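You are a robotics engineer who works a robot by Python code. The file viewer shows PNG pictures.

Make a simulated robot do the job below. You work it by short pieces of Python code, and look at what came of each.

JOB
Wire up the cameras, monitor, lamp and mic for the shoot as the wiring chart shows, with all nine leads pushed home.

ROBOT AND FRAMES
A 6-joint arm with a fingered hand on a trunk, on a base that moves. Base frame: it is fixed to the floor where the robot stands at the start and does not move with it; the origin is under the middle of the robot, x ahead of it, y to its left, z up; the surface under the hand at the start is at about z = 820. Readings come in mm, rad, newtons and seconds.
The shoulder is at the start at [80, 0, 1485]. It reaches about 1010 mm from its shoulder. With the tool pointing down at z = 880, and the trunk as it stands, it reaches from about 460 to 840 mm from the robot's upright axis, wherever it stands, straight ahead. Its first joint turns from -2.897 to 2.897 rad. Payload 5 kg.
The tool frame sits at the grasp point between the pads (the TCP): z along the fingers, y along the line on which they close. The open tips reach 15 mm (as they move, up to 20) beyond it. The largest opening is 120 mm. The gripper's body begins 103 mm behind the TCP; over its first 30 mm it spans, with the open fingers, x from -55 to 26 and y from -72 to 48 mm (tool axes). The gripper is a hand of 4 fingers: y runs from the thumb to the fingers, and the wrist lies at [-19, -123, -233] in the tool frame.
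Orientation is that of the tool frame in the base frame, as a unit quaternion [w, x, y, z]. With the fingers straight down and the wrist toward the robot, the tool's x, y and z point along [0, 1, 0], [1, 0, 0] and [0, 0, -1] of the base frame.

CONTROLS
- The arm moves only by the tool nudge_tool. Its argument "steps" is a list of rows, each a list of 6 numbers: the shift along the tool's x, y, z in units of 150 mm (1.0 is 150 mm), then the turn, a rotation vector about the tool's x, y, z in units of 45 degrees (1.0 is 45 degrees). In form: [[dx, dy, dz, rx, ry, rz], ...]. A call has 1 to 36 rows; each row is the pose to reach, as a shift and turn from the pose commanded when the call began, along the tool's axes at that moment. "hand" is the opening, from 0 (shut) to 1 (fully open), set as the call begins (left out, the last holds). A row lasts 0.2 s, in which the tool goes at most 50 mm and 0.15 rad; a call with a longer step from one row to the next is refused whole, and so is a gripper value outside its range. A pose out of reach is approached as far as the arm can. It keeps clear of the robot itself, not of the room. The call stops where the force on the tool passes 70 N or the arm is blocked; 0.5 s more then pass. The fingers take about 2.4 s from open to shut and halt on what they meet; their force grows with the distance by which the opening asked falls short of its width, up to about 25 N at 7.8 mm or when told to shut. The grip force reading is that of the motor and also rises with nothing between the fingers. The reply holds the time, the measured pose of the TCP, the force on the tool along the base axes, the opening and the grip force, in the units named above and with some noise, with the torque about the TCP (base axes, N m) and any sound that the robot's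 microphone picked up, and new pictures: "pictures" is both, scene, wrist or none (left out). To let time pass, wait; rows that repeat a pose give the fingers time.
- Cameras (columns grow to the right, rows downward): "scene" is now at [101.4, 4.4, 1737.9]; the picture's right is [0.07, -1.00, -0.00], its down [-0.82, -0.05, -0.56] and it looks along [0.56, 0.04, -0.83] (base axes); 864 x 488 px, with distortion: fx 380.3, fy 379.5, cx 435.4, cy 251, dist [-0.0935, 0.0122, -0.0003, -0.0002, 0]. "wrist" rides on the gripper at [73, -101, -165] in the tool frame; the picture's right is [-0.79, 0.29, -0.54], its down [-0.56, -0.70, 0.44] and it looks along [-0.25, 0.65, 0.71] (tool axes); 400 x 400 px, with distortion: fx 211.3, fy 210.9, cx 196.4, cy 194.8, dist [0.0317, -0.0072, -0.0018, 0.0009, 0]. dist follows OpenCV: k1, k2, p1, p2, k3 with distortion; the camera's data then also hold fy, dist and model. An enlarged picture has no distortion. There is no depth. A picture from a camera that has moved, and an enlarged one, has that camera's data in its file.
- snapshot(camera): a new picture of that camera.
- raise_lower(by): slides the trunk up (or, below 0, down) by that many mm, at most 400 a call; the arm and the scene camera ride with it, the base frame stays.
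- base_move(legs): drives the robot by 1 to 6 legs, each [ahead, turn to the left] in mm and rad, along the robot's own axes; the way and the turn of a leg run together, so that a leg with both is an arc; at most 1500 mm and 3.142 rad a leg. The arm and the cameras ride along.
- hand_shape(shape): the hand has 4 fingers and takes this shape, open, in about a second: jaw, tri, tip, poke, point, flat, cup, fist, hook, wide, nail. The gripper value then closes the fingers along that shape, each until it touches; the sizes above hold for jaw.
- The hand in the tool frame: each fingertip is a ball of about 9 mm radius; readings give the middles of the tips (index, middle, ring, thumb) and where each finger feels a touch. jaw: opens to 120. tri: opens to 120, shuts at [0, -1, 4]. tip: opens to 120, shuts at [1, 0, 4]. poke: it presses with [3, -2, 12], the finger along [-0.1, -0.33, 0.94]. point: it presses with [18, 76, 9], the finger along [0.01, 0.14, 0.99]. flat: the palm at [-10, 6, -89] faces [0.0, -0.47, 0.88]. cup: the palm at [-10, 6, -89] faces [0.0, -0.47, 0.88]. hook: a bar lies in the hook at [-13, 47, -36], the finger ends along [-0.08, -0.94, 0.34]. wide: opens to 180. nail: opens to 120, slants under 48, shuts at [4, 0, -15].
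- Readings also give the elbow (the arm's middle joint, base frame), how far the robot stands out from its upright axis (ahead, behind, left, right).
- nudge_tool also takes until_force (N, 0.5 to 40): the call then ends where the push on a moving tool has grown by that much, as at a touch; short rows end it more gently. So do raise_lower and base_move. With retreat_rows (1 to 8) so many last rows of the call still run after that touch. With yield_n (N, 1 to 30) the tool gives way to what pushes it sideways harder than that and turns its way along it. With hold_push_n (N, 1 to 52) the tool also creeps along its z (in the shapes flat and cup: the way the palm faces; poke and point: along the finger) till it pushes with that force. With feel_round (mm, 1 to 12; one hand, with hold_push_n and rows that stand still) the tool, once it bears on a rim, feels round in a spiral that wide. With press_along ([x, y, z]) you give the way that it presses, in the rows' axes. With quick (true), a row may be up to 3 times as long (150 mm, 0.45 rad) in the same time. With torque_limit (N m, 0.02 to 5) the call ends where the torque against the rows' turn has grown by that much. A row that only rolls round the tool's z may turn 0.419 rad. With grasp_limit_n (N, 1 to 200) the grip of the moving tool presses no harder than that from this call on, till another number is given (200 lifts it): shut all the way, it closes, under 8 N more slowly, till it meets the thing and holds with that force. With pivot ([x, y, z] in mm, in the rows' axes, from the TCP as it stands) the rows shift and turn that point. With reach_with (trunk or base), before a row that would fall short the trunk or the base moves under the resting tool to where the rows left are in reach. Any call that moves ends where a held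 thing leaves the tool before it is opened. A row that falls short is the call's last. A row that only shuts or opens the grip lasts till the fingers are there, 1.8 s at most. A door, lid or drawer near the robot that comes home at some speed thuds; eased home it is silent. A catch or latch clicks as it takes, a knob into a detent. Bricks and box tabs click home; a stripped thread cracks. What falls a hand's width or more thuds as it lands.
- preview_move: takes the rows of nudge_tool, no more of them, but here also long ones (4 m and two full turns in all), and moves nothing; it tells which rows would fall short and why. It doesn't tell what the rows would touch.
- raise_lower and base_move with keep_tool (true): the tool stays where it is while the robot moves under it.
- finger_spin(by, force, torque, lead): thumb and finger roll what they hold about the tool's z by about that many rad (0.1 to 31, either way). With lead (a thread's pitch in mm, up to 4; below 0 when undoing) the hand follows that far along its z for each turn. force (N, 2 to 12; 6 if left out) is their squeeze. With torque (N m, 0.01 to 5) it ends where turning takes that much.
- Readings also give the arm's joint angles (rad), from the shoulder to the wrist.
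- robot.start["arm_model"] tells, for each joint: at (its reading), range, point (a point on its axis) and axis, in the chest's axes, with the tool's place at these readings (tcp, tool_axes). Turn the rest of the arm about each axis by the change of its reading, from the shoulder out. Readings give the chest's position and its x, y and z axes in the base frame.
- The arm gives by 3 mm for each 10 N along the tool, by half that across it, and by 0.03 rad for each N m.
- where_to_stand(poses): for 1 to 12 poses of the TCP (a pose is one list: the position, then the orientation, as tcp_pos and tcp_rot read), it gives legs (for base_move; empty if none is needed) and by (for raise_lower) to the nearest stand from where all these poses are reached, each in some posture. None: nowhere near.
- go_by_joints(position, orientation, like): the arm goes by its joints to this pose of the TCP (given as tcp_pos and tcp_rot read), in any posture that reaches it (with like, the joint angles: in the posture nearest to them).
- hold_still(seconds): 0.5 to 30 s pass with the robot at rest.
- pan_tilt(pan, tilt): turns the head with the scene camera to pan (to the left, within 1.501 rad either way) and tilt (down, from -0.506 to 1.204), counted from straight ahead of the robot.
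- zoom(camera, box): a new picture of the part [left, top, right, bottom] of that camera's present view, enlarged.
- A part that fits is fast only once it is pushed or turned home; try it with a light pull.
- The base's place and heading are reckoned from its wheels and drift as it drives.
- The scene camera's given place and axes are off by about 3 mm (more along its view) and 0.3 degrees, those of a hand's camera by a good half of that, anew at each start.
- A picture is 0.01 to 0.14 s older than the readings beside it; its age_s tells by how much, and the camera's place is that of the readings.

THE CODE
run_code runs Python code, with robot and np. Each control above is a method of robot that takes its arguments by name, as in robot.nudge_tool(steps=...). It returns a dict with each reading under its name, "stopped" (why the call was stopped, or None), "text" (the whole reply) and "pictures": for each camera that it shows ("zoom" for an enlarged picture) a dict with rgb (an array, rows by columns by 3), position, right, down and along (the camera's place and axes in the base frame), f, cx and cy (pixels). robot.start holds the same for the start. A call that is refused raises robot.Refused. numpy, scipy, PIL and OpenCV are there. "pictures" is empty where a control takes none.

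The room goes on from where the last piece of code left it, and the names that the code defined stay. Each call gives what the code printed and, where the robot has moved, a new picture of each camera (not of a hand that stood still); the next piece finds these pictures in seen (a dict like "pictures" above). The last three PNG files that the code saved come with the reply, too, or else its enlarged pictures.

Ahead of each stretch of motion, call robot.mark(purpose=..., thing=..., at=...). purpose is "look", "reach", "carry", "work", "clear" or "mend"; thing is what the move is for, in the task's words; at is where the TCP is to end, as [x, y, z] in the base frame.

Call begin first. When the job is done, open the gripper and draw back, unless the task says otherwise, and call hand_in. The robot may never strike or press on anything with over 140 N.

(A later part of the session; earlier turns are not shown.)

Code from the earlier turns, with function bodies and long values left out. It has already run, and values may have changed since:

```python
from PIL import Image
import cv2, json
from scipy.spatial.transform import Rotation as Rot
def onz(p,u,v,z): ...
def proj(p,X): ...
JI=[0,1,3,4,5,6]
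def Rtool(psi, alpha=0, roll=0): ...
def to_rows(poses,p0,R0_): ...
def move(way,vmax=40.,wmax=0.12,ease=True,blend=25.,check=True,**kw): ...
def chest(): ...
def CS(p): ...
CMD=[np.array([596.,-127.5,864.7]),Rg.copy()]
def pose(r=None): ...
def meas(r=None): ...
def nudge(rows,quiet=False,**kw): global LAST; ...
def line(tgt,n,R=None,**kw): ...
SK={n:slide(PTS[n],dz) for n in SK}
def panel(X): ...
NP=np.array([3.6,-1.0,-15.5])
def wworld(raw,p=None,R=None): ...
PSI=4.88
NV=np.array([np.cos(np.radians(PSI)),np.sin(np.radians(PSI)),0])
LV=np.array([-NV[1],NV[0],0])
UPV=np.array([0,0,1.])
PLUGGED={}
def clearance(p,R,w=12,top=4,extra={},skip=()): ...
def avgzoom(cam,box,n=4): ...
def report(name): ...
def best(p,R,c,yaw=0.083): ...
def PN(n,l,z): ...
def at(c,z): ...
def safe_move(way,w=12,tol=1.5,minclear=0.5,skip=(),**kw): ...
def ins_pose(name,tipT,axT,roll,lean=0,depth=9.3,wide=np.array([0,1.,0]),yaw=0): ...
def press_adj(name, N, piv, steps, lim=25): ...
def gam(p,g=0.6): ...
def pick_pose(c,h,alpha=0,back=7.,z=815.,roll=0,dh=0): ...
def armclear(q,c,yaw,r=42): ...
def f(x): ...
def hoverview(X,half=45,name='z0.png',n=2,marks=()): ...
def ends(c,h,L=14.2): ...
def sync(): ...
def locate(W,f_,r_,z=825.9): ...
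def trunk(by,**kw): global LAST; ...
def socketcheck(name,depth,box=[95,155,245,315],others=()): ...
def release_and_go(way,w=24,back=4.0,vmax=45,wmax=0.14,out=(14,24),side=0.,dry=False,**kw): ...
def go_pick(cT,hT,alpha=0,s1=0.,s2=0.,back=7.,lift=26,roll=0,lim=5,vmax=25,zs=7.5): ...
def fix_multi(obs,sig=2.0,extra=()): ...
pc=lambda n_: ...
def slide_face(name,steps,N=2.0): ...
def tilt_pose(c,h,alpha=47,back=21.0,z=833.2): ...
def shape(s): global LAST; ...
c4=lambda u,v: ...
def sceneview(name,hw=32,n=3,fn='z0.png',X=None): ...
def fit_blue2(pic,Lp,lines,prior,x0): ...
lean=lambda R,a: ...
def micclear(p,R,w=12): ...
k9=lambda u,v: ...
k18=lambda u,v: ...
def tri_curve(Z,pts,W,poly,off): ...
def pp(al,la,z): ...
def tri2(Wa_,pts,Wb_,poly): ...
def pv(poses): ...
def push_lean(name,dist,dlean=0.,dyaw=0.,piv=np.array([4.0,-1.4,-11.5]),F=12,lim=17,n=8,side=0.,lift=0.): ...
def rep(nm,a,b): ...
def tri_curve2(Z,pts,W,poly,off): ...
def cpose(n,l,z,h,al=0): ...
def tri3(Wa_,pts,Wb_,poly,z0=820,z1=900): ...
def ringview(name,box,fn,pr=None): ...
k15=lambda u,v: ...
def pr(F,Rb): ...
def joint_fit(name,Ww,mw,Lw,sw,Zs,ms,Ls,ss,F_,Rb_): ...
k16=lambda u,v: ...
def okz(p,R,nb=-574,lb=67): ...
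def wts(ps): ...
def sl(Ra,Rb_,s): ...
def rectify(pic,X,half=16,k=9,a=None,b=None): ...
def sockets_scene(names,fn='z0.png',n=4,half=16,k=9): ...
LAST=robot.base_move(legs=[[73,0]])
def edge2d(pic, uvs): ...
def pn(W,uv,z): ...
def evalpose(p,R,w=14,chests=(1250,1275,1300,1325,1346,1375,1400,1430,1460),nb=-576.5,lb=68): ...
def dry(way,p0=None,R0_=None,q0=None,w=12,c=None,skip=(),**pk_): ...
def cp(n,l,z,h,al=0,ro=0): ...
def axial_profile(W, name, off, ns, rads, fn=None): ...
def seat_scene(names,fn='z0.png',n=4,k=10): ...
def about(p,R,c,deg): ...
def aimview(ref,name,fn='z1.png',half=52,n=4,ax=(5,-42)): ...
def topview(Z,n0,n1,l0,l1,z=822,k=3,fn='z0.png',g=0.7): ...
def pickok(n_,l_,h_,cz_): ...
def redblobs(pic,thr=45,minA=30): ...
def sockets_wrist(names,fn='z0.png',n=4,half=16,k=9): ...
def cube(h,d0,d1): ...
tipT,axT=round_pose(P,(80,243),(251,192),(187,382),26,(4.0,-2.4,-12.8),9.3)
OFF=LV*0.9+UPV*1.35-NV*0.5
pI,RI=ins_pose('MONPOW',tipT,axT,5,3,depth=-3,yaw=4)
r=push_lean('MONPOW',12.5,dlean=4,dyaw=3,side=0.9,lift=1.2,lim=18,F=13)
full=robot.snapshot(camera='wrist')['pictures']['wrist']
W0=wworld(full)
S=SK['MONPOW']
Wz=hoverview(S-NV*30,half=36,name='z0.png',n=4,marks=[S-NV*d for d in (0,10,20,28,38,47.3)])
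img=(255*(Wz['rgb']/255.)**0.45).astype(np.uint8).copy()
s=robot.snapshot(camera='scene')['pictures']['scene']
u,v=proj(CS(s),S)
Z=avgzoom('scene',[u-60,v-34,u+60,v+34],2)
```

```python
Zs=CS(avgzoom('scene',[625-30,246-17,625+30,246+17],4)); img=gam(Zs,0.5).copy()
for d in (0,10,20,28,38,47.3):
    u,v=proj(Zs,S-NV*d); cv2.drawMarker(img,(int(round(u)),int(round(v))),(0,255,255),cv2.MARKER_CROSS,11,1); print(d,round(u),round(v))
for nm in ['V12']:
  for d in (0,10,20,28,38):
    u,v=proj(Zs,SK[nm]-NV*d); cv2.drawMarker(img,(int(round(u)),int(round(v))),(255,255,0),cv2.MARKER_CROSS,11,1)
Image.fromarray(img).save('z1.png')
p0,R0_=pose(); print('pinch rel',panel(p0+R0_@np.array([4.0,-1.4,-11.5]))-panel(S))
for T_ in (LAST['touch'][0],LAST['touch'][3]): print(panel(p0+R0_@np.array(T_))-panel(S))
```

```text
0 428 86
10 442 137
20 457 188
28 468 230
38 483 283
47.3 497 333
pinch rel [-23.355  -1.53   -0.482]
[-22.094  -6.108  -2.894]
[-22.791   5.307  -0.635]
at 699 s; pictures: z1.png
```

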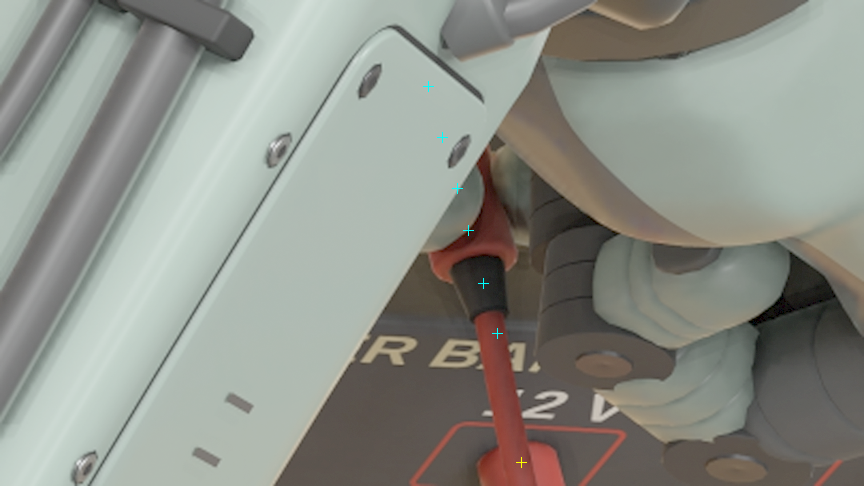

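```python
def mid2(Wa,ua,Wb,ub):
    oa,ob=np.array(Wa['position']),np.array(Wb['position']); da=onz(Wa,*ua,800)-oa; db=onz(Wb,*ub,800)-ob
    k=np.linalg.lstsq(np.stack([da,-db],1),ob-oa,rcond=None)[0]; a,b=oa+da*k[0],ob+db*k[1]; return (a+b)/2,np.linalg.norm(a-b)
X,e=mid2(Wz,(524,449),Zs,(488,313)); print(panel(X)-panel(S),e)
for z in (-2,0,2):
    print(z,panel(onz(Wz,524,449,S[2]+z))-panel(S),panel(onz(Zs,488,313,S[2]+z))-panel(S))
# reference: the seated V9 plug in the same wrist picture
for z in (0,1.4):
    print('V9 relief end',panel(onz(Wz,530,390,SK['V9'][2]+z))-panel(SK['V9']),'body rear',panel(onz(Wz,468,352,SK['V9'][2]+z))-panel(SK['V9']))
```

```text
[-42.04   -0.927  -2.158] 0.32302411659255004
-2 [-42.033  -1.033  -2.   ] [-42.184  -0.648  -2.   ]
0 [-41.374  -0.163   0.   ] [-43.637   0.537   0.   ]
2 [-40.715   0.707   2.   ] [-45.09    1.722   2.   ]
V9 relief end [-37.203 -63.621   0.   ] body rear [-28.795 -65.189   0.   ]
V9 relief end [-36.747 -62.971   1.4  ] body rear [-28.387 -64.53    1.4  ]
at 699 s; pictures: none, as the robot has not moved
```

```python
steps=[(0.9*s,2.0*s,-2*s,0,-3*s) for s in (0.25,0.5,0.75,1,1,1,1,1)]
r=press_adj('MONPOW',11,np.array([4.0,-1.4,-11.5]),steps,lim=18)
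```

```text
['mean force: [-9.67, -0.6, -1.02]', 'touch: [[6.8, 3.1, -10.0], -, -, [5.3, -8.5, -10.3]]'] T [0.0, -0.15, 0.02] w 2.4 ff 18.1 [8.0, 9.4, -14.3] [3.0, -14.1, -15.4]
   tip rel socket: meas [7.3 2.9 3.6] cmd [7.3 2.6 3.7] F panel [-11.1   0.7  -1.9]
at 701 s; pictures: scene, wrist
```

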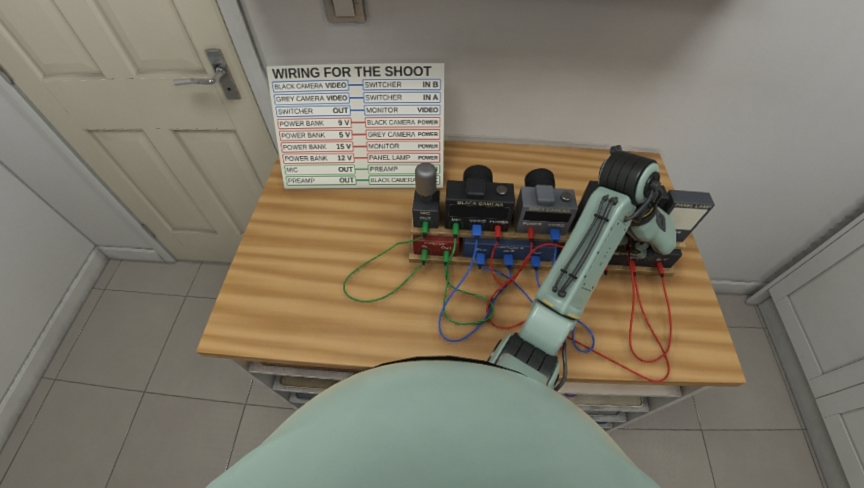

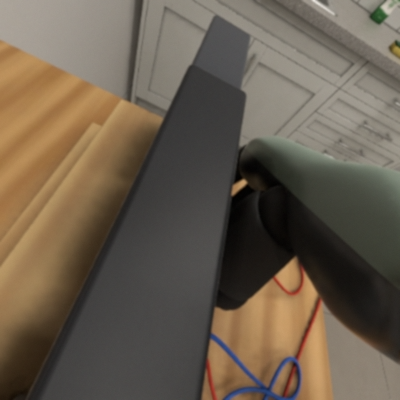

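```python
def rearview(name,fn='z1.png',n=4):
    S=SK[name]; s=robot.snapshot(camera='scene')['pictures']['scene']; u,v=proj(CS(s),S-NV*30)
    Zs=CS(avgzoom('scene',[u-30,v-17,u+30,v+17],n)); img=gam(Zs,0.5).copy()
    for d in (0,10,20,28,37,47.3):
        u,v=proj(Zs,S-NV*d); cv2.drawMarker(img,(int(round(u)),int(round(v))),(0,255,255),cv2.MARKER_CROSS,11,1); print(d,round(u),round(v),end='; ')
    Image.fromarray(img).save(fn); print(); return Zs
def rearwrist(name,fn='z0.png',n=4):
    S=SK[name]; Wz=hoverview(S-NV*30,half=36,name=fn,n=n)
    img=(255*(Wz['rgb']/255.)**0.45).astype(np.uint8).copy()
    for d in (0,10,20,28,37,47.3):
        u,v=proj(Wz,S-NV*d); cv2.drawMarker(img,(int(round(u)),int(round(v))),(0,255,255),cv2.MARKER_CROSS,11,1); print(d,round(u),round(v),end='; ')
    Image.fromarray(img).save(fn); print(); return Wz
Zs=rearview('MONPOW'); Wz=rearwrist('MONPOW')
```

```text
0 383 90; 10 397 141; 20 412 192; 28 424 234; 37 437 281; 47.3 452 336; 
0 65 283; 10 179 323; 20 291 363; 28 379 394; 37 476 428; 47.3 585 467;
at 701 s; pictures: z1.png, z0.png
```

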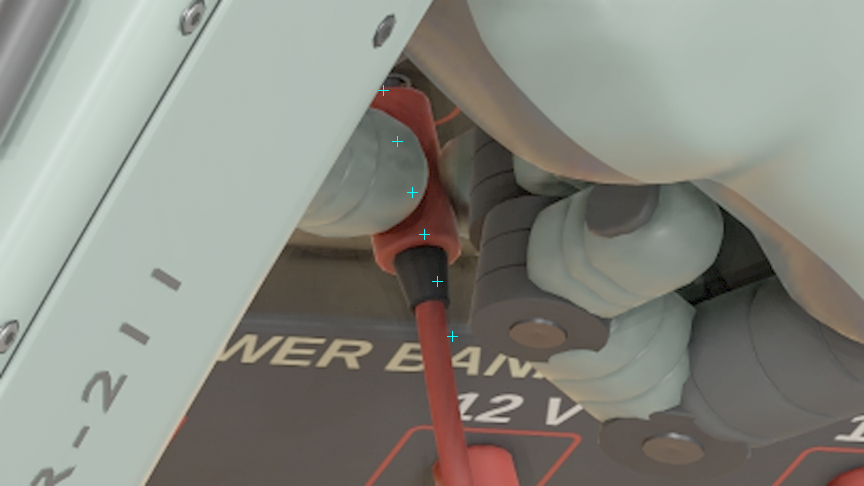

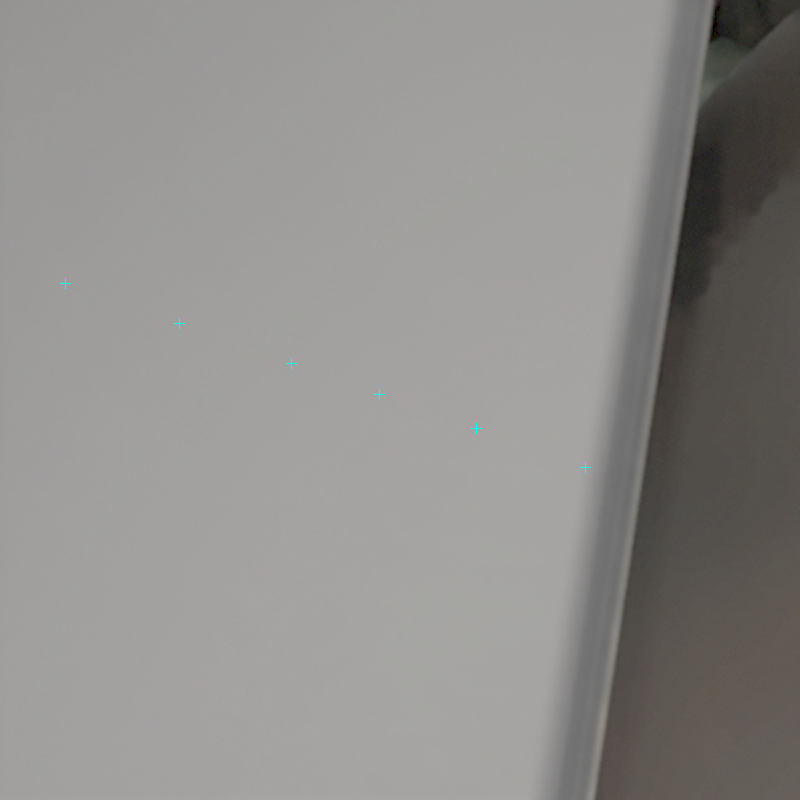

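```python
Zs=rearview('MONPOW',n=10)
img=(255*(Zs['rgb']/255.)**0.45).astype(np.uint8)
cr=cv2.resize(img[40:340,290:530],None,fx=3,fy=3,interpolation=cv2.INTER_CUBIC).copy()
for d in (0,10,20,28,37):
    u,v=proj(Zs,S-NV*d); cv2.drawMarker(cr,(int(round((u-290+.5)*3)),int(round((v-40+.5)*3))),(0,255,255),cv2.MARKER_CROSS,11,1)
Image.fromarray(cr).save('z0.png')
for nm,v_ in (('l',LV),('z',UPV),('n',NV)): print(nm,np.round(proj(Zs,S-NV*20+v_)-proj(Zs,S-NV*20),2))
```

```text
0 383 90; 10 397 141; 20 412 192; 28 424 234; 37 437 281; 47.3 452 336; 
l [-6.5  -0.35]
z [ 2.75 -3.76]
n [-1.45 -5.17]
at 701 s; pictures: z1.png, z0.png
```

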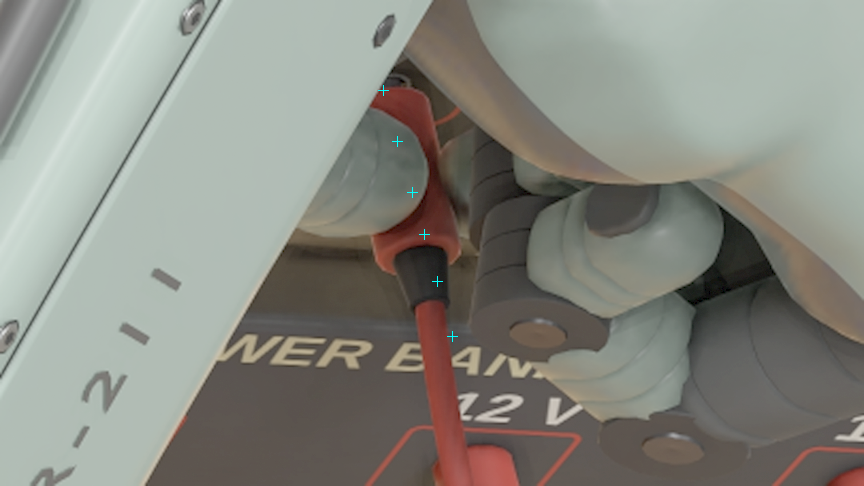

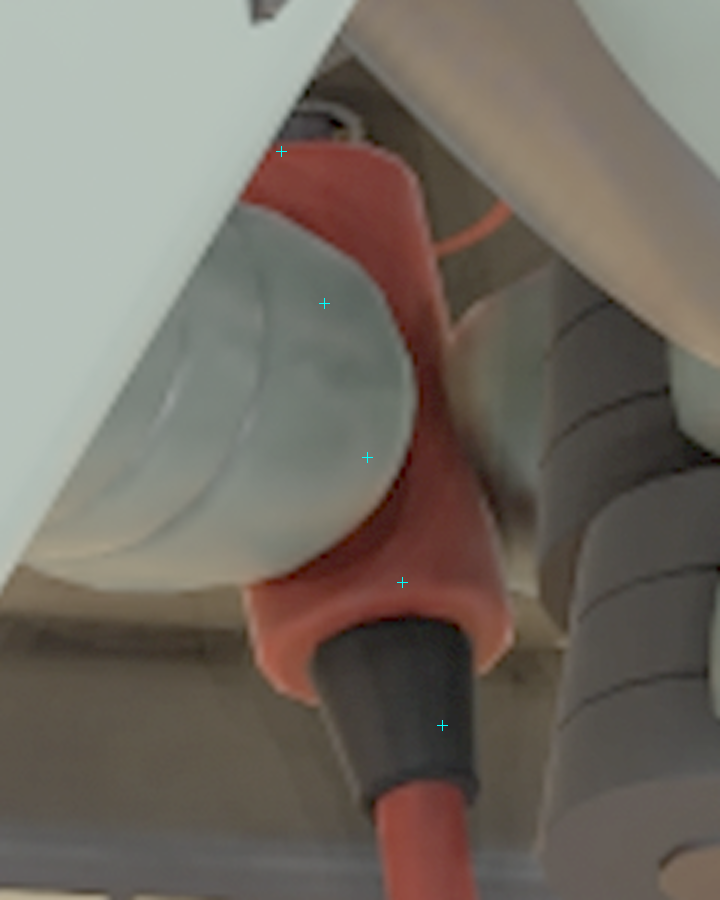

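```python
steps=[(-1.2*s,0.9*s,0,0,0.5*s) for s in (0.3,0.6,1,1,1,1,1)]
r=press_adj('MONPOW',14,np.array([4.0,-1.4,-11.5]),steps,lim=20)
```

```text
['mean force: [-9.85, 4.08, 0.76]', 'touch: [[1.8, 2.5, -10.1], -, -, [7.9, -8.6, -9.2]]', 'heard: snap'] T [-0.03, -0.19, 0.17] w 2.5 ff 20.5 [5.2, 9.0, -13.9] [6.7, -14.1, -15.7]
   tip rel socket: meas [11.9  3.2  6.4] cmd [11.9  3.1  6.4] F panel [-11.6   4.9   0.6]
at 702 s; pictures: scene, wrist
```

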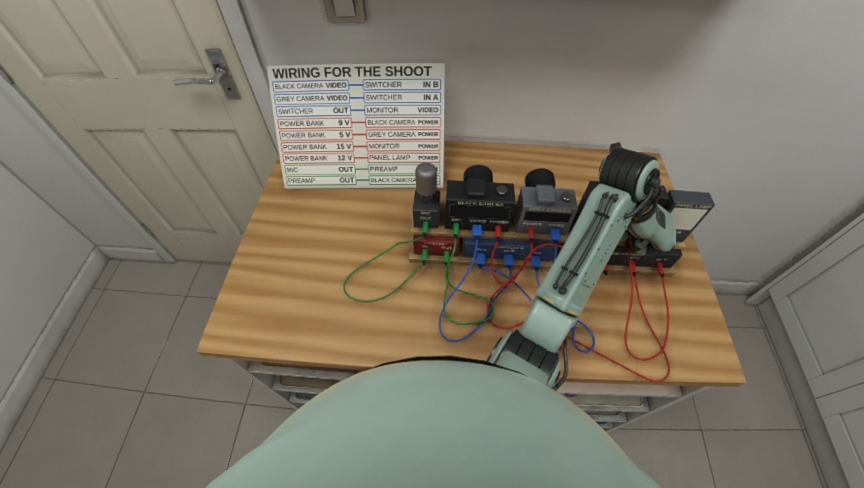

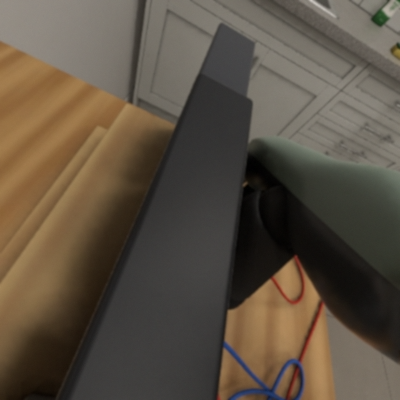

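```python
PLUGGED['MONPOW']='red'
Zs=rearview('MONPOW',n=4)
for cz_ in (1301,1346,1400,1450,1500,1540,1560):
    print(cz_,[h_ for h_ in range(-120,221,15) if pickok(-182,-163,h_,cz_)])
for nm in ('Zq','Zl','Zf'):
    try:
        Z_=globals()[nm]; print(nm,Z_['rgb'].shape,np.round(Z_['position']))
    except Exception as e: print(nm,e)
```

```text
0 384 89; 10 398 140; 20 413 191; 28 425 233; 37 438 280; 47.3 453 335; 
1301 [15, 30, 45, 60, 75, 90, 105]
1346 [0, 15, 30, 45, 60, 75, 90, 105, 120]
1400 [-15, 0, 15, 30, 45, 60, 75, 90, 105, 120, 135]
1450 [-30, -15, 0, 15, 30, 45, 60, 75, 90, 105, 120, 135, 150]
1500 [-30, -15, 0, 15, 30, 45, 60, 75, 90, 105, 120, 135, 150, 165]
1540 [-45, -30, -15, 0, 15, 30, 45, 60, 75, 90, 105, 120, 135, 150, 165, 180]
1560 [-60, -45, -30, -15, 0, 15, 30, 45, 60, 75, 90, 105, 120, 135, 150, 165, 180, 195, 210]
Zq (486, 864, 3) [ 286.   23. 1553.]
Zl (486, 864, 3) [ 286.   23. 1553.]
Zf (486, 864, 3) [ 286.   23. 1553.]
at 702 s; pictures: z1.png
```

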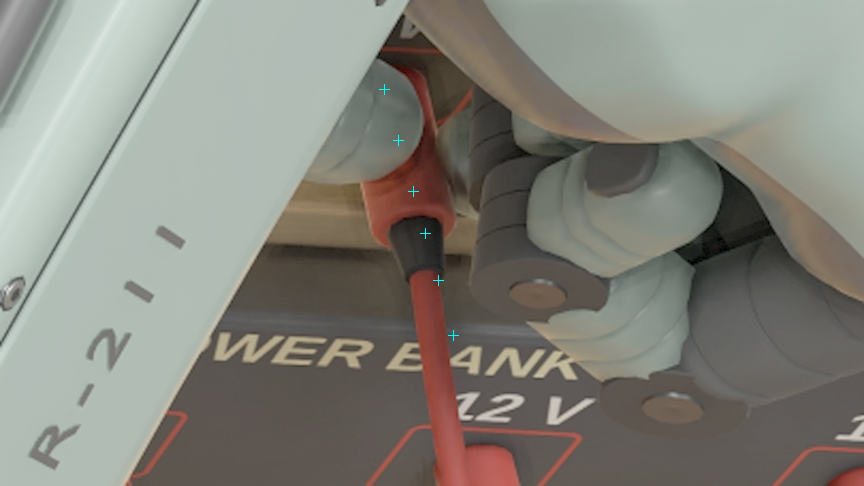

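```python
for nm,fn in (('Zq','z0.png'),('Zf','z1.png')):
    topview(globals()[nm],-270,-20,-430,-60,z=823,k=2.4,fn=fn)
Zn=CS(avgzoom('scene',[520,255,760,390],3)); topview(Zn,-270,-20,-430,-60,z=823,k=2.4,fn='z2.png')
```

```text
at 702 s; pictures: z0.png, z1.png, z2.png
```

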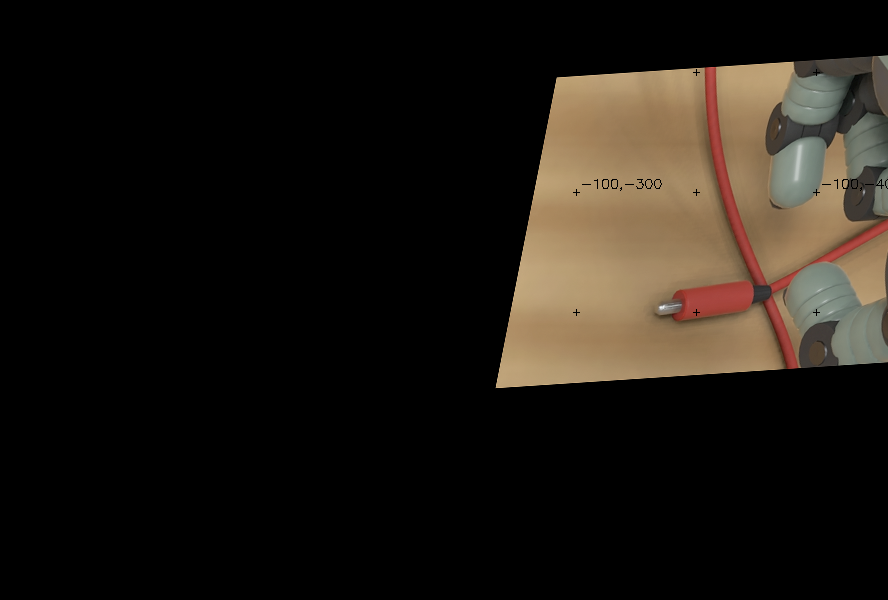

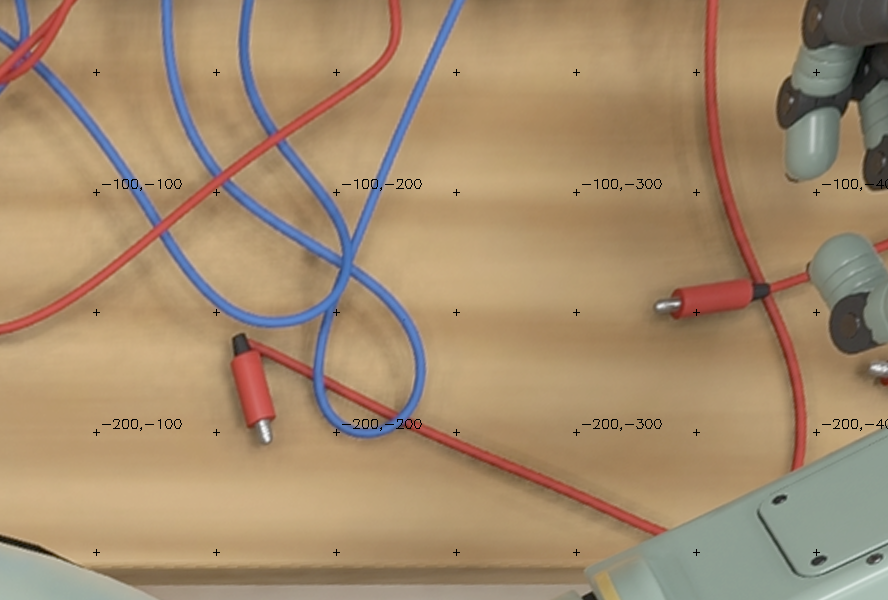

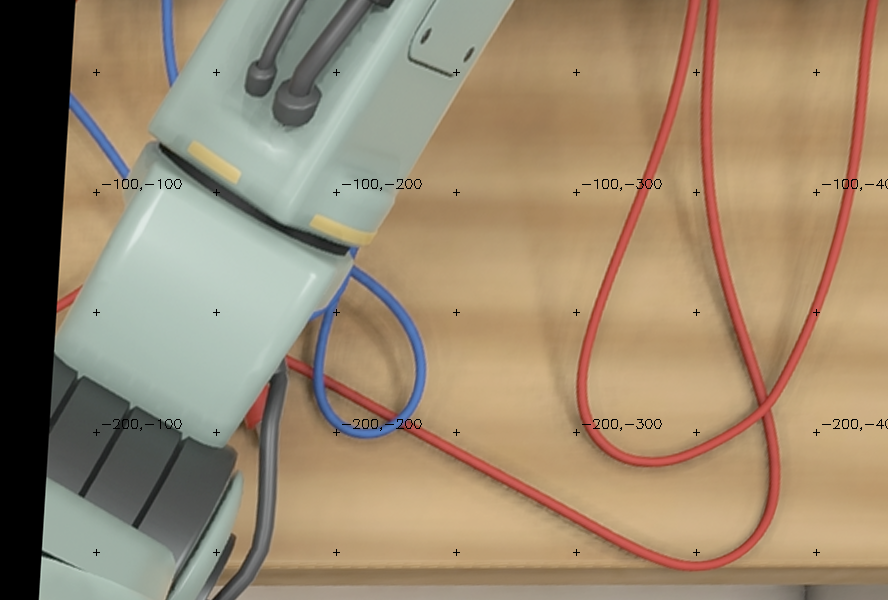

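```python
cB=PN(-182.5,-165.5,825.9); hB=200.
c1560=chest()[0]+UPV*259
for al in (0,3,5):
  for h_ in (190,200):
    pk,Rk=pick_pose(cB,h_,al,7.3)
    for dz in (0,46):
        q,e=best(pk+UPV*dz,Rk,c1560); print(al,h_,dz,round(e,1),q[JI].round(2),clearance(pk+UPV*dz,Rk,23,1,skip=['table']),armclear(q,c1560,0.083))
p0,R0_=pose(); print(panel(p0),np.degrees(Rot.from_matrix(R0_@Rtool(PSI).T).as_rotvec()))
tT=np.array([33,-6,-10.]); aT=np.array([0.99,-0.1,0.09]); aT/=np.linalg.norm(aT)
for ro in (0,5,10):
    pI,RI=ins_pose('LAMP',tT,aT,ro,4,depth=9.3,yaw=3); q,e=best(pI,RI,c1560); print('LAMP',ro,round(e,1),q[JI].round(2),clearance(pI,RI,12,3),armclear(q,c1560,0.083))
```

```text
0 190 0 0.0 [ 0.78  0.41  0.81  0.4  -1.73 -2.48] [(90.9, 'curled', 'relief SWOUT')] (125, 'MON')
0 190 46 0.0 [ 0.78  0.35  1.05  0.42 -1.89 -2.41] [(101.7, 'curled', 'relief SWOUT')] (133, 'MON')
0 200 0 0.0 [ 0.74  0.44  0.75  0.33 -1.75 -2.61] [(85.5, 'flange', 'MON')] (105, 'MON')
0 200 46 0.0 [ 0.74  0.37  1.01  0.35 -1.93 -2.54] [(94.6, 'flange', 'MON')] (114, 'MON')
3 190 0 0.0 [ 0.76  0.44  0.75  0.38 -1.72 -2.45] [(88.9, 'curled', 'relief SWOUT')] (114, 'MON')
3 190 46 0.0 [ 0.76  0.37  1.01  0.39 -1.9  -2.38] [(99.4, 'curled', 'relief SWOUT')] (122, 'MON')
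3 200 0 0.0 [ 0.72  0.47  0.7   0.31 -1.74 -2.58] [(74.5, 'flange', 'MON')] (94, 'MON')
3 200 46 0.0 [ 0.72  0.39  0.97  0.32 -1.93 -2.51] [(83.8, 'flange', 'MON')] (103, 'MON')
5 190 0 0.0 [ 0.75  0.47  0.7   0.36 -1.72 -2.43] [(86.3, 'flange', 'relief MONVID')] (106, 'MON')
5 190 46 0.0 [ 0.75  0.39  0.98  0.38 -1.9  -2.36] [(94.8, 'flange', 'MON')] (114, 'MON')
5 200 0 0.0 [ 0.71  0.5   0.65  0.29 -1.73 -2.56] [(67.2, 'flange', 'MON')] (87, 'MON')
5 200 46 0.0 [ 0.71  0.41  0.94  0.3  -1.93 -2.49] [(76.5, 'flange', 'MON')] (96, 'MON')
[   6.098 -301.436  914.3  ] [  6.463 -10.059  -8.021]
LAMP 0 0.0 [ 0.66  0.54  0.87 -0.53 -0.96  1.22] [(8.3, 'thumb', 'LAMP'), (9.5, 'index', 'shelf'), (9.9, 'thumb', 'shelf')] (78, 'MON')
LAMP 5 0.0 [ 0.68  0.58  0.83 -0.43 -1.    1.15] [(8.1, 'thumb', 'LAMP'), (8.4, 'index', 'shelf'), (10.5, 'index', 'LAMP')] (85, 'MON')
LAMP 10 0.0 [ 0.71  0.62  0.77 -0.33 -1.03  1.08] [(7.4, 'index', 'shelf'), (7.9, 'thumb', 'LAMP'), (10.4, 'index', 'LAMP')] (92, 'MON')
at 702 s; pictures: none, as the robot has not moved
```

```python
pR=PN(-62,-292,985); way=[(pR,Rtool(22,6,2))]
release_and_go(way,w=23,back=6,side=0.8,dry=True)
robot.mark(purpose='clear',thing='red lead plug in the monitor power socket',at=[float(v) for v in pR])
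r=release_and_go(way,w=23,back=6,side=0.8); print(r['stopped'],r['contact_force'],r['width'])
```

```text
rows 10 ik err 0.0 qmin [ 0.53  0.49  1.73 -0.45 -1.97  0.47] qmax [ 0.63  0.52  2.06 -0.3  -1.85  1.02] clear [(24.3, 'index', 'relief MONPOW'), (39.4, 'index', 'relief MONPOW')]
rows 10 ik err 0.0 qmin [ 0.53  0.49  1.73 -0.45 -1.97  0.47] qmax [ 0.63  0.52  2.06 -0.3  -1.85  1.02] clear [(24.3, 'index', 'relief MONPOW'), (39.4, 'index', 'relief MONPOW')]
t 704.8 p [ 733.6 -306.4  983.9] F [-0.7, -0.2, -1.3] T [0.0, -0.02, 0.04] w 24.7 ff 0.0 stop None
   tips [3.6, 20.7, -14.9] [2.8, -22.5, -15.8] q [0.63, 0.485, 0.0, 2.054, -0.302, -1.957, 0.471]
   > joints allow a turn about the tool's z of: [0.175, -1.571]
   cmd [ 727.4   -305.364  985.   ] fk [ 734.29  -305.565  983.359] dR [-0.352 -0.199  0.613]
sync preview [ 732.8 -306.6  984.4] meas [ 733.9 -306.   983.6] dR [-0.04 -0.14  0.11]
None [-0.7, -0.2, -1.3] 24.7
at 705 s; pictures: scene, wrist
```

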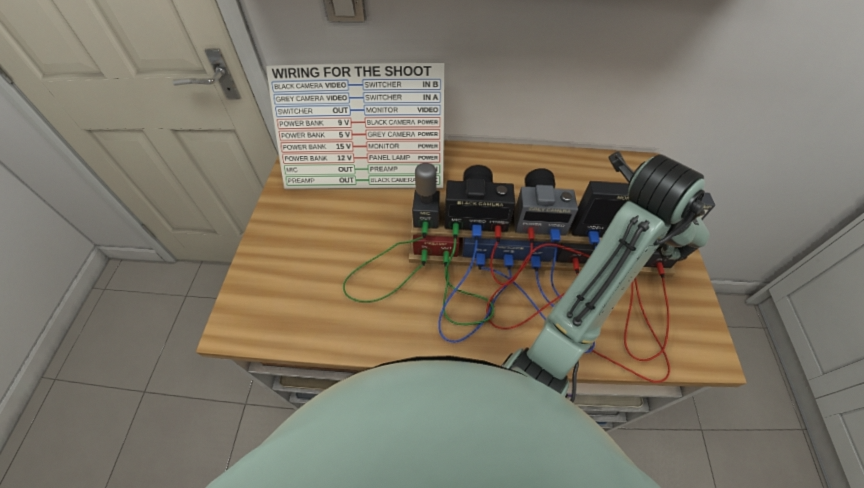

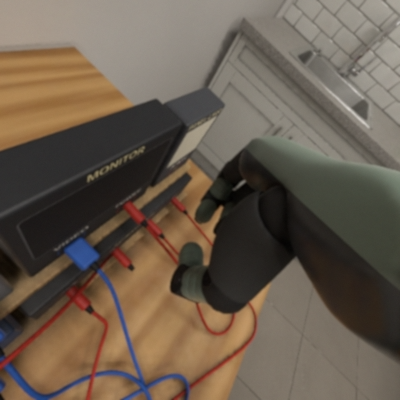

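```python
pkB,RkB=pick_pose(cB,hB,4,7.3)
robot.mark(purpose='reach',thing='free plug of the red 12 V lead',at=[float(v) for v in pkB+UPV*46])
r=trunk(257,keep_tool=True); sync(); print(r['joint angles'],r['trunk travel left (down, up)'] if 'trunk travel left (down, up)' in r else '')
Zn=CS(avgzoom('scene',[480,230,720,365],3)); topview(Zn,-270,-20,-430,-60,z=823,k=2.4,fn='z2.png')
```

```text
trunk [184.8, 10.8, 1554.6] stop None cmd [ 733.4 -306.3  984. ] meas [ 732.5 -306.7  984. ] F [0.6, 0.0, 0.0]
sync preview [ 733.1 -306.6  984.4] meas [ 732.5 -306.7  984. ] dR [0.02 0.06 0.02]
[0.632, 0.182, 0.0, 1.667, -0.29, -1.295, 0.67] [-837.0, 3.0]
at 709 s; pictures: scene, wrist, z2.png
```

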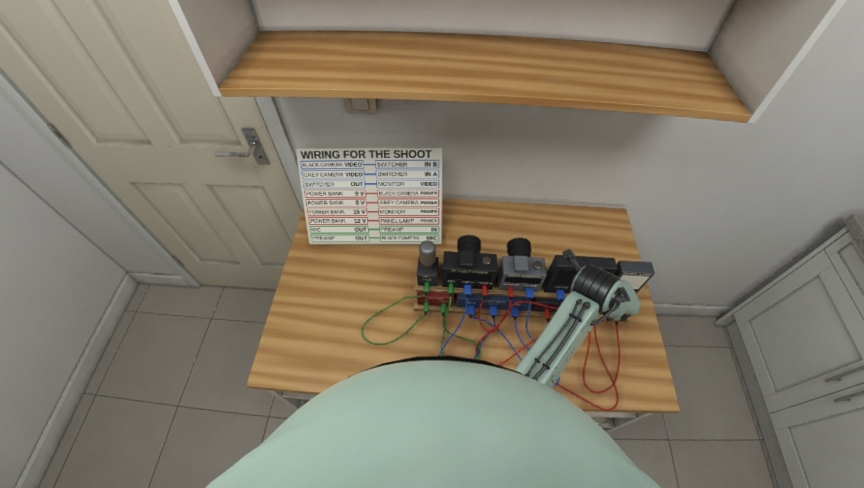

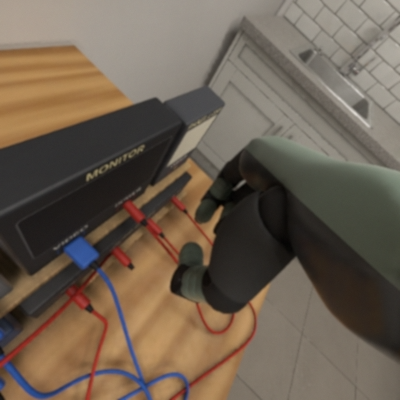

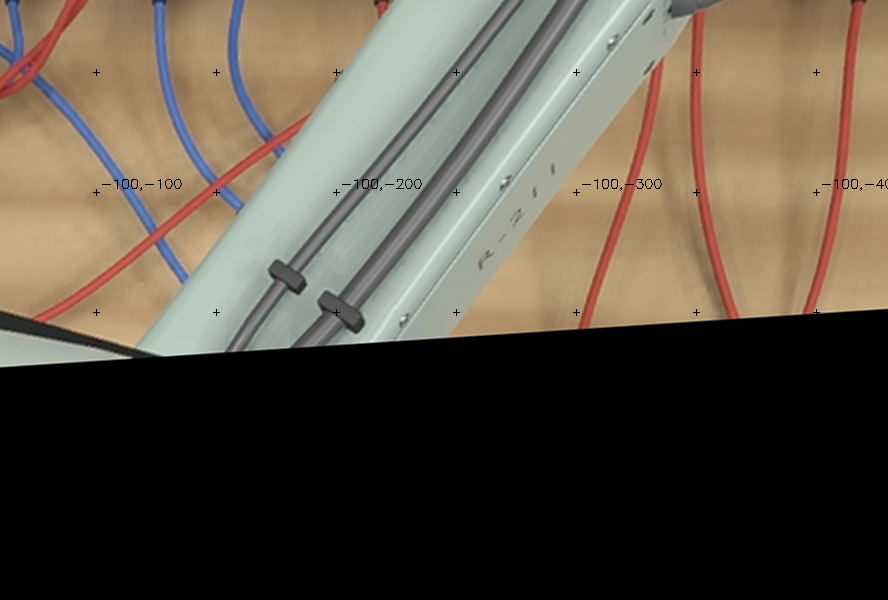

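```python
dB=np.array([np.cos(np.radians(hB)),np.sin(np.radians(hB)),0])
hovB=pkB+UPV*46+dB*10
way=[(PN(-140,-245,935),Rtool(110,4,0)),(hovB,RkB)]
q=dry(way,w=23,vmax=45,wmax=0.14,blend=40.)
r=safe_move(way,w=23,vmax=45,wmax=0.14,blend=40.); sync()
Wh=hoverview(cB,half=45,name='z0.png',n=3,marks=ends(cB,hB))
```

```text
24 rows; err 0.0 q [ 0.65  0.09  1.02 -0.24 -1.97 -2.51] [ 0.99  0.37  1.72  0.65 -1.19  0.58] (46.9, 'thumb', 'table') (109, 'MON')
ik err 0.0 q end [ 0.74  0.37  1.02  0.31 -1.97 -2.51] clear (46.9, 'thumb', 'table')
t 714.2 p [ 597.1 -187.6  861.7] F [-0.4, -0.1, 0.9] T [0.01, -0.01, -0.02] w 24.7 ff 0.1 stop None
   tips [3.6, 20.7, -14.9] [2.8, -22.5, -15.8] q [0.735, 0.367, 0.0, 1.031, 0.311, -1.972, -2.51]
   > joints allow a turn about the tool's z of: [4.887, -0.349]
   cmd [ 596.055 -188.699  860.787] fk [ 596.118 -187.103  860.893] dR [ 0.036 -0.152  0.056]
sync preview [ 596.3 -187.9  861. ] meas [ 596.6 -187.4  861.3] dR [-0.09  0.01  0.06]
mark [234.1 308.6]
mark [300.5 345.9]
mark [496.7 456. ]
mark [556.9 489.8]
at 714 s; pictures: scene, wrist, z0.png
```

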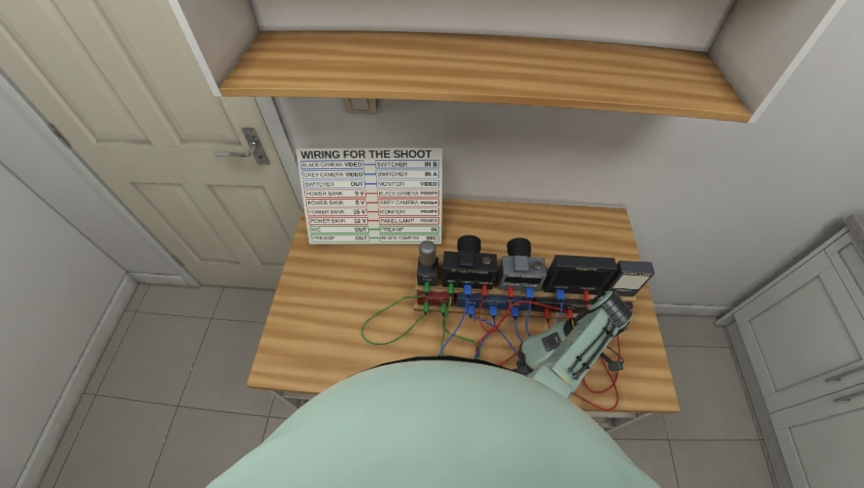

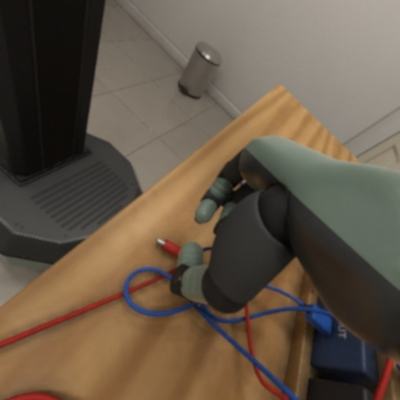

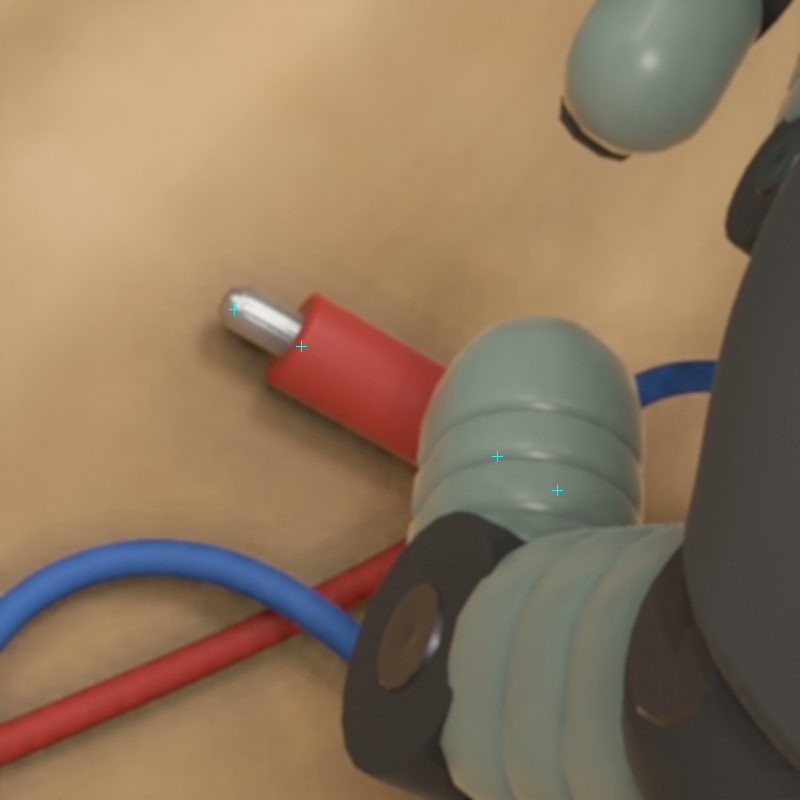

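```python
print(NP)
cT,hT=locate(Wh,(292,338),(430,416.5))
F_=onz(Wh,292,338,825.9); dT=np.array([np.cos(np.radians(hT)),np.sin(np.radians(hT)),0]); cT=F_-dT*14.2; print(panel(cT),hT)
yT=Rtool(hT)[:,1]
def alat(X): return np.round([(X-cT)@dT,-(X-cT)@yT],1)
for nm,uv,z in [('red',(400,555),821.6),('red',(300,607),821.6),('red',(150,678),821.6),('red',(0,745),821.6),('blue',(350,643),824.5),('blue',(300,606),825.3),('blue',(240,572),824.5),('blue',(160,558),823),('blue',(60,585),823),('blue2',(640,392),822),('blue2',(710,375),822)]:
    print(nm,alat(onz(Wh,*uv,z)))
```

```text
[  3.6  -1.  -15.5]
[ 591.2 -191.2  825.9] [-188.  -166.7  825.9] hd -160.3 len 19.8
[-183.88  -165.597  825.9  ] -160.3242058646241
red [-9.8 15.2]
red [-0.8 26.2]
red [11.7 40.5]
red [23.2 52.9]
blue [-7.1 28.1]
blue [ 0.3 27.4]
blue [ 8.  26.9]
blue [16.7 29.2]
blue [25.4 36.7]
blue2 [-33.  -19.9]
blue2 [-42.2 -27.7]
at 714 s; pictures: none, as the robot has not moved
```

```python
hT=hT%360
pS,RS=pick_pose(cT,hT,4,-2.0,z=819.6)
robot.mark(purpose='reach',thing='free plug of the red 12 V lead',at=[float(v) for v in pS])
r=move([(pS+UPV*14,RS),(pS,RS)],vmax=22,blend=8.,quiet=True); print(r['stopped'],r['contact_force'],r.get('touch'),meas()[0].round(1),pS.round(1))
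r=nudge([[0,0,0,0,0,0]],hand=0,grasp_limit_n=3,quiet=True); print('w',r['width'],'ff',r['finger_force'],r.get('touch'),r['contact_force'],r['fingertips'][0],r['fingertips'][3])
Wh=hoverview(cT,half=40,name='z0.png',n=2,marks=ends(cT,hT))
```

```text
None [0.4, -0.2, 1.1] None [ 596.7 -189.5  819.9] [ 595.4 -188.7  819.4]
w 4.3 ff 3.1 [[0.4, 3.3, -7.7], None, None, [-1.2, -9.4, -6.7]] [0.5, 0.2, 0.0] [5.8, 10.2, -14.0] [2.8, -16.3, -15.9]
mark [190.2 277.6]
mark [274.7 327.1]
mark [523.3 472.8]
mark [599.2 517.3]
at 717 s; pictures: scene, wrist, z0.png
```

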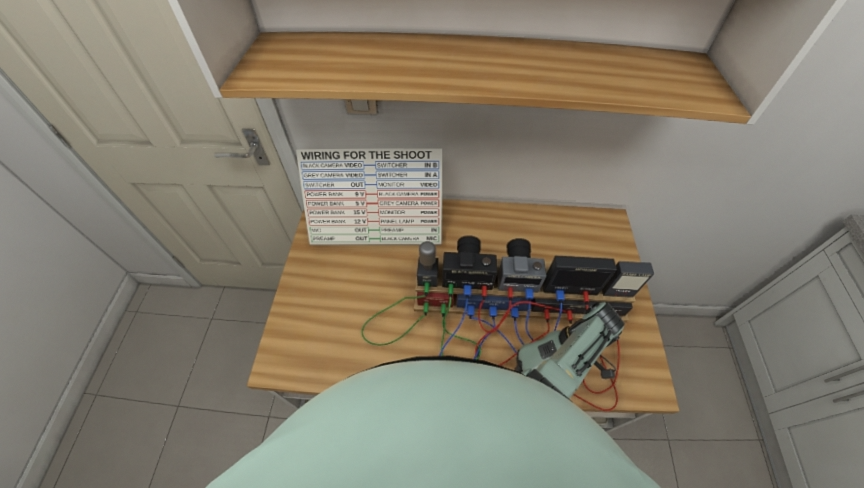

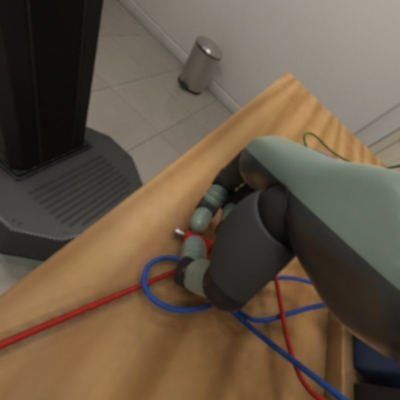

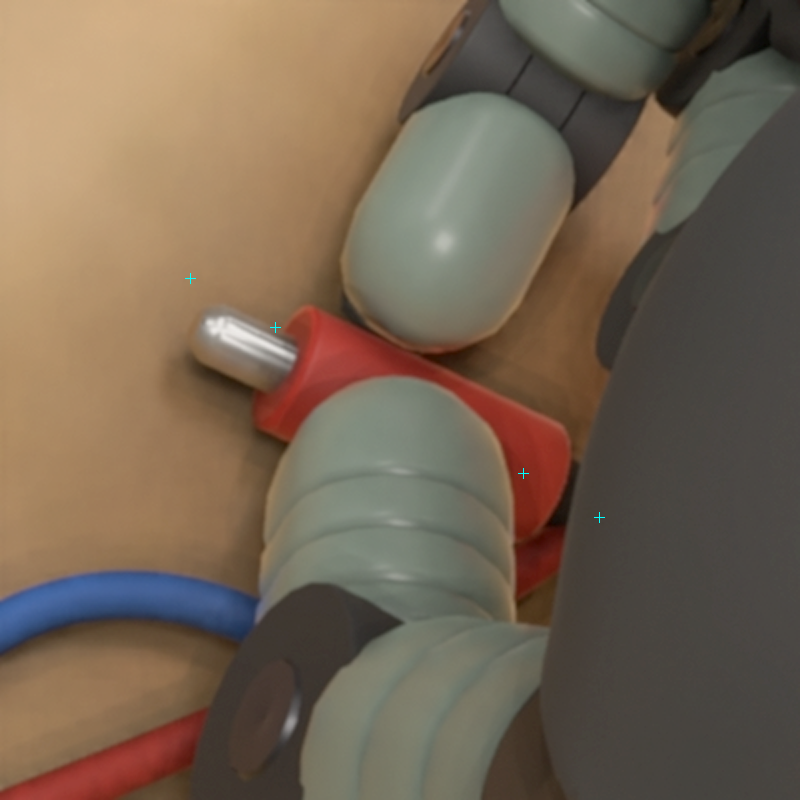

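```python
p0,R0_=pose(); piv=cT-dT*23
poses=[about(p0+PN(-6,0,0)*0+(-NV*5)*k/8,R0_,piv-NV*5*k/8,-52*k/8) for k in range(1,9)]
robot.mark(purpose='work',thing='free plug of the red 12 V lead: swing it clear of the cords',at=[float(v) for v in poses[-1][0]])
r=nudge(to_rows(poses,p0,R0_),quiet=True); print(r['stopped'],r['width'],r['finger_force'],r.get('touch'),r['contact_force']); sync()
c2,_=about(cT-NV*5,np.eye(3),piv-NV*5,-52); h2=hT-52
Wh=hoverview(c2,half=50,name='z0.png',n=3,marks=ends(c2,h2))
```

```text
None 3.8 2.9 [[0.5, 2.9, -7.0], None, None, [-1.7, -8.2, -7.3]] [0.3, 0.0, -0.1]
sync preview [ 593.1 -170.3  819. ] meas [ 594.2 -170.1  819.2] dR [0.15 0.1  0.11]
mark [231.1 303. ]
mark [299.  342.5]
mark [498.5 458.5]
mark [559.5 493.9]
at 719 s; pictures: scene, wrist, z0.png
```

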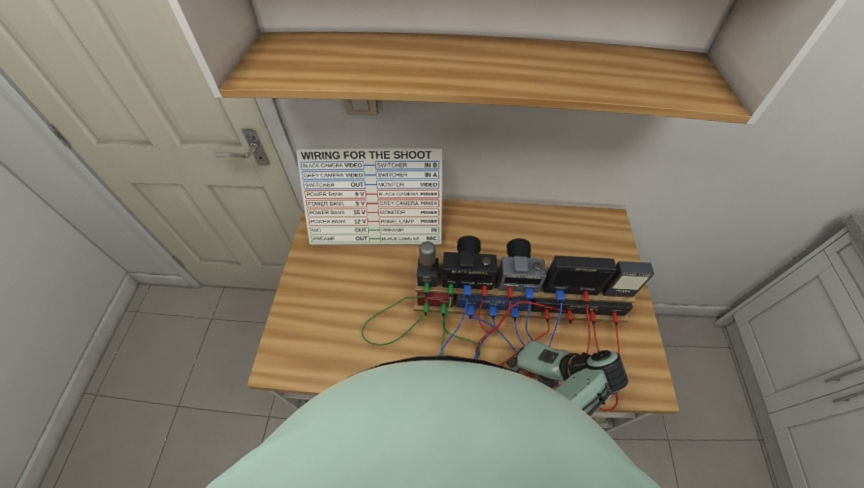

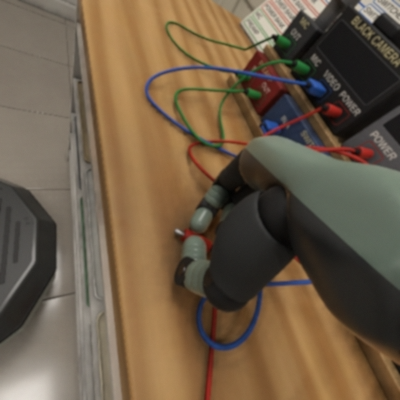

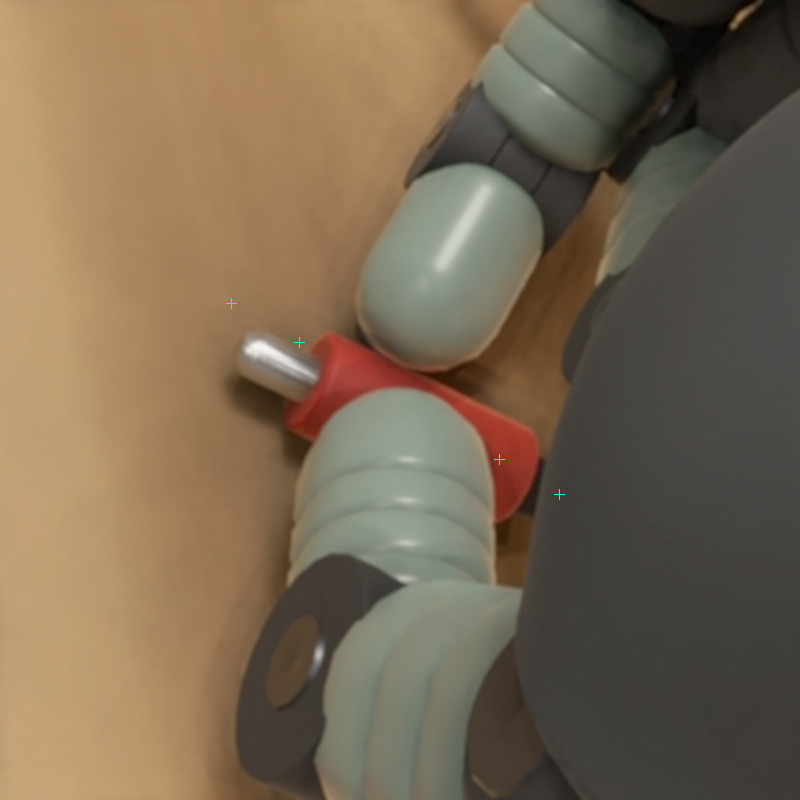

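```python
c3,h3=locate(Wh,(309,382),(515,474),z=826.5)
p0,R0_=pose(); d3=np.array([np.cos(np.radians(h2)),np.sin(np.radians(h2)),0])
pk3,Rk3=pick_pose(at(c3,825.9),h2+2,4,7.0,z=819.6); print(panel(pk3)-panel(p0))
robot.mark(purpose='reach',thing='free plug of the red 12 V lead',at=[float(v) for v in at(pk3,815)])
r=nudge(to_rows([(p0,R0_),(p0,R0_),((p0+pk3)/2,sl(R0_,Rk3,0.5)),(pk3,Rk3)],p0,R0_),hand=23/120,quiet=True); print(r['stopped'],r['width'],r.get('touch'),r['contact_force']); 
Wh=hoverview(c3,half=45,name='z0.png',n=3,marks=ends(at(c3,825.9),h3))
```

```text
[ 593.2 -173.8  826.5] [-184.5 -149.5  826.5] hd 154.1 len 28.2
[ 7.535 -8.201  0.247]
None 24.0 None [-0.7, 0.1, -0.6]
mark [200.2 305.5]
mark [279.5 344.8]
mark [510.5 459.3]
mark [580.4 493.9]
at 721 s; pictures: scene, wrist, z0.png
```

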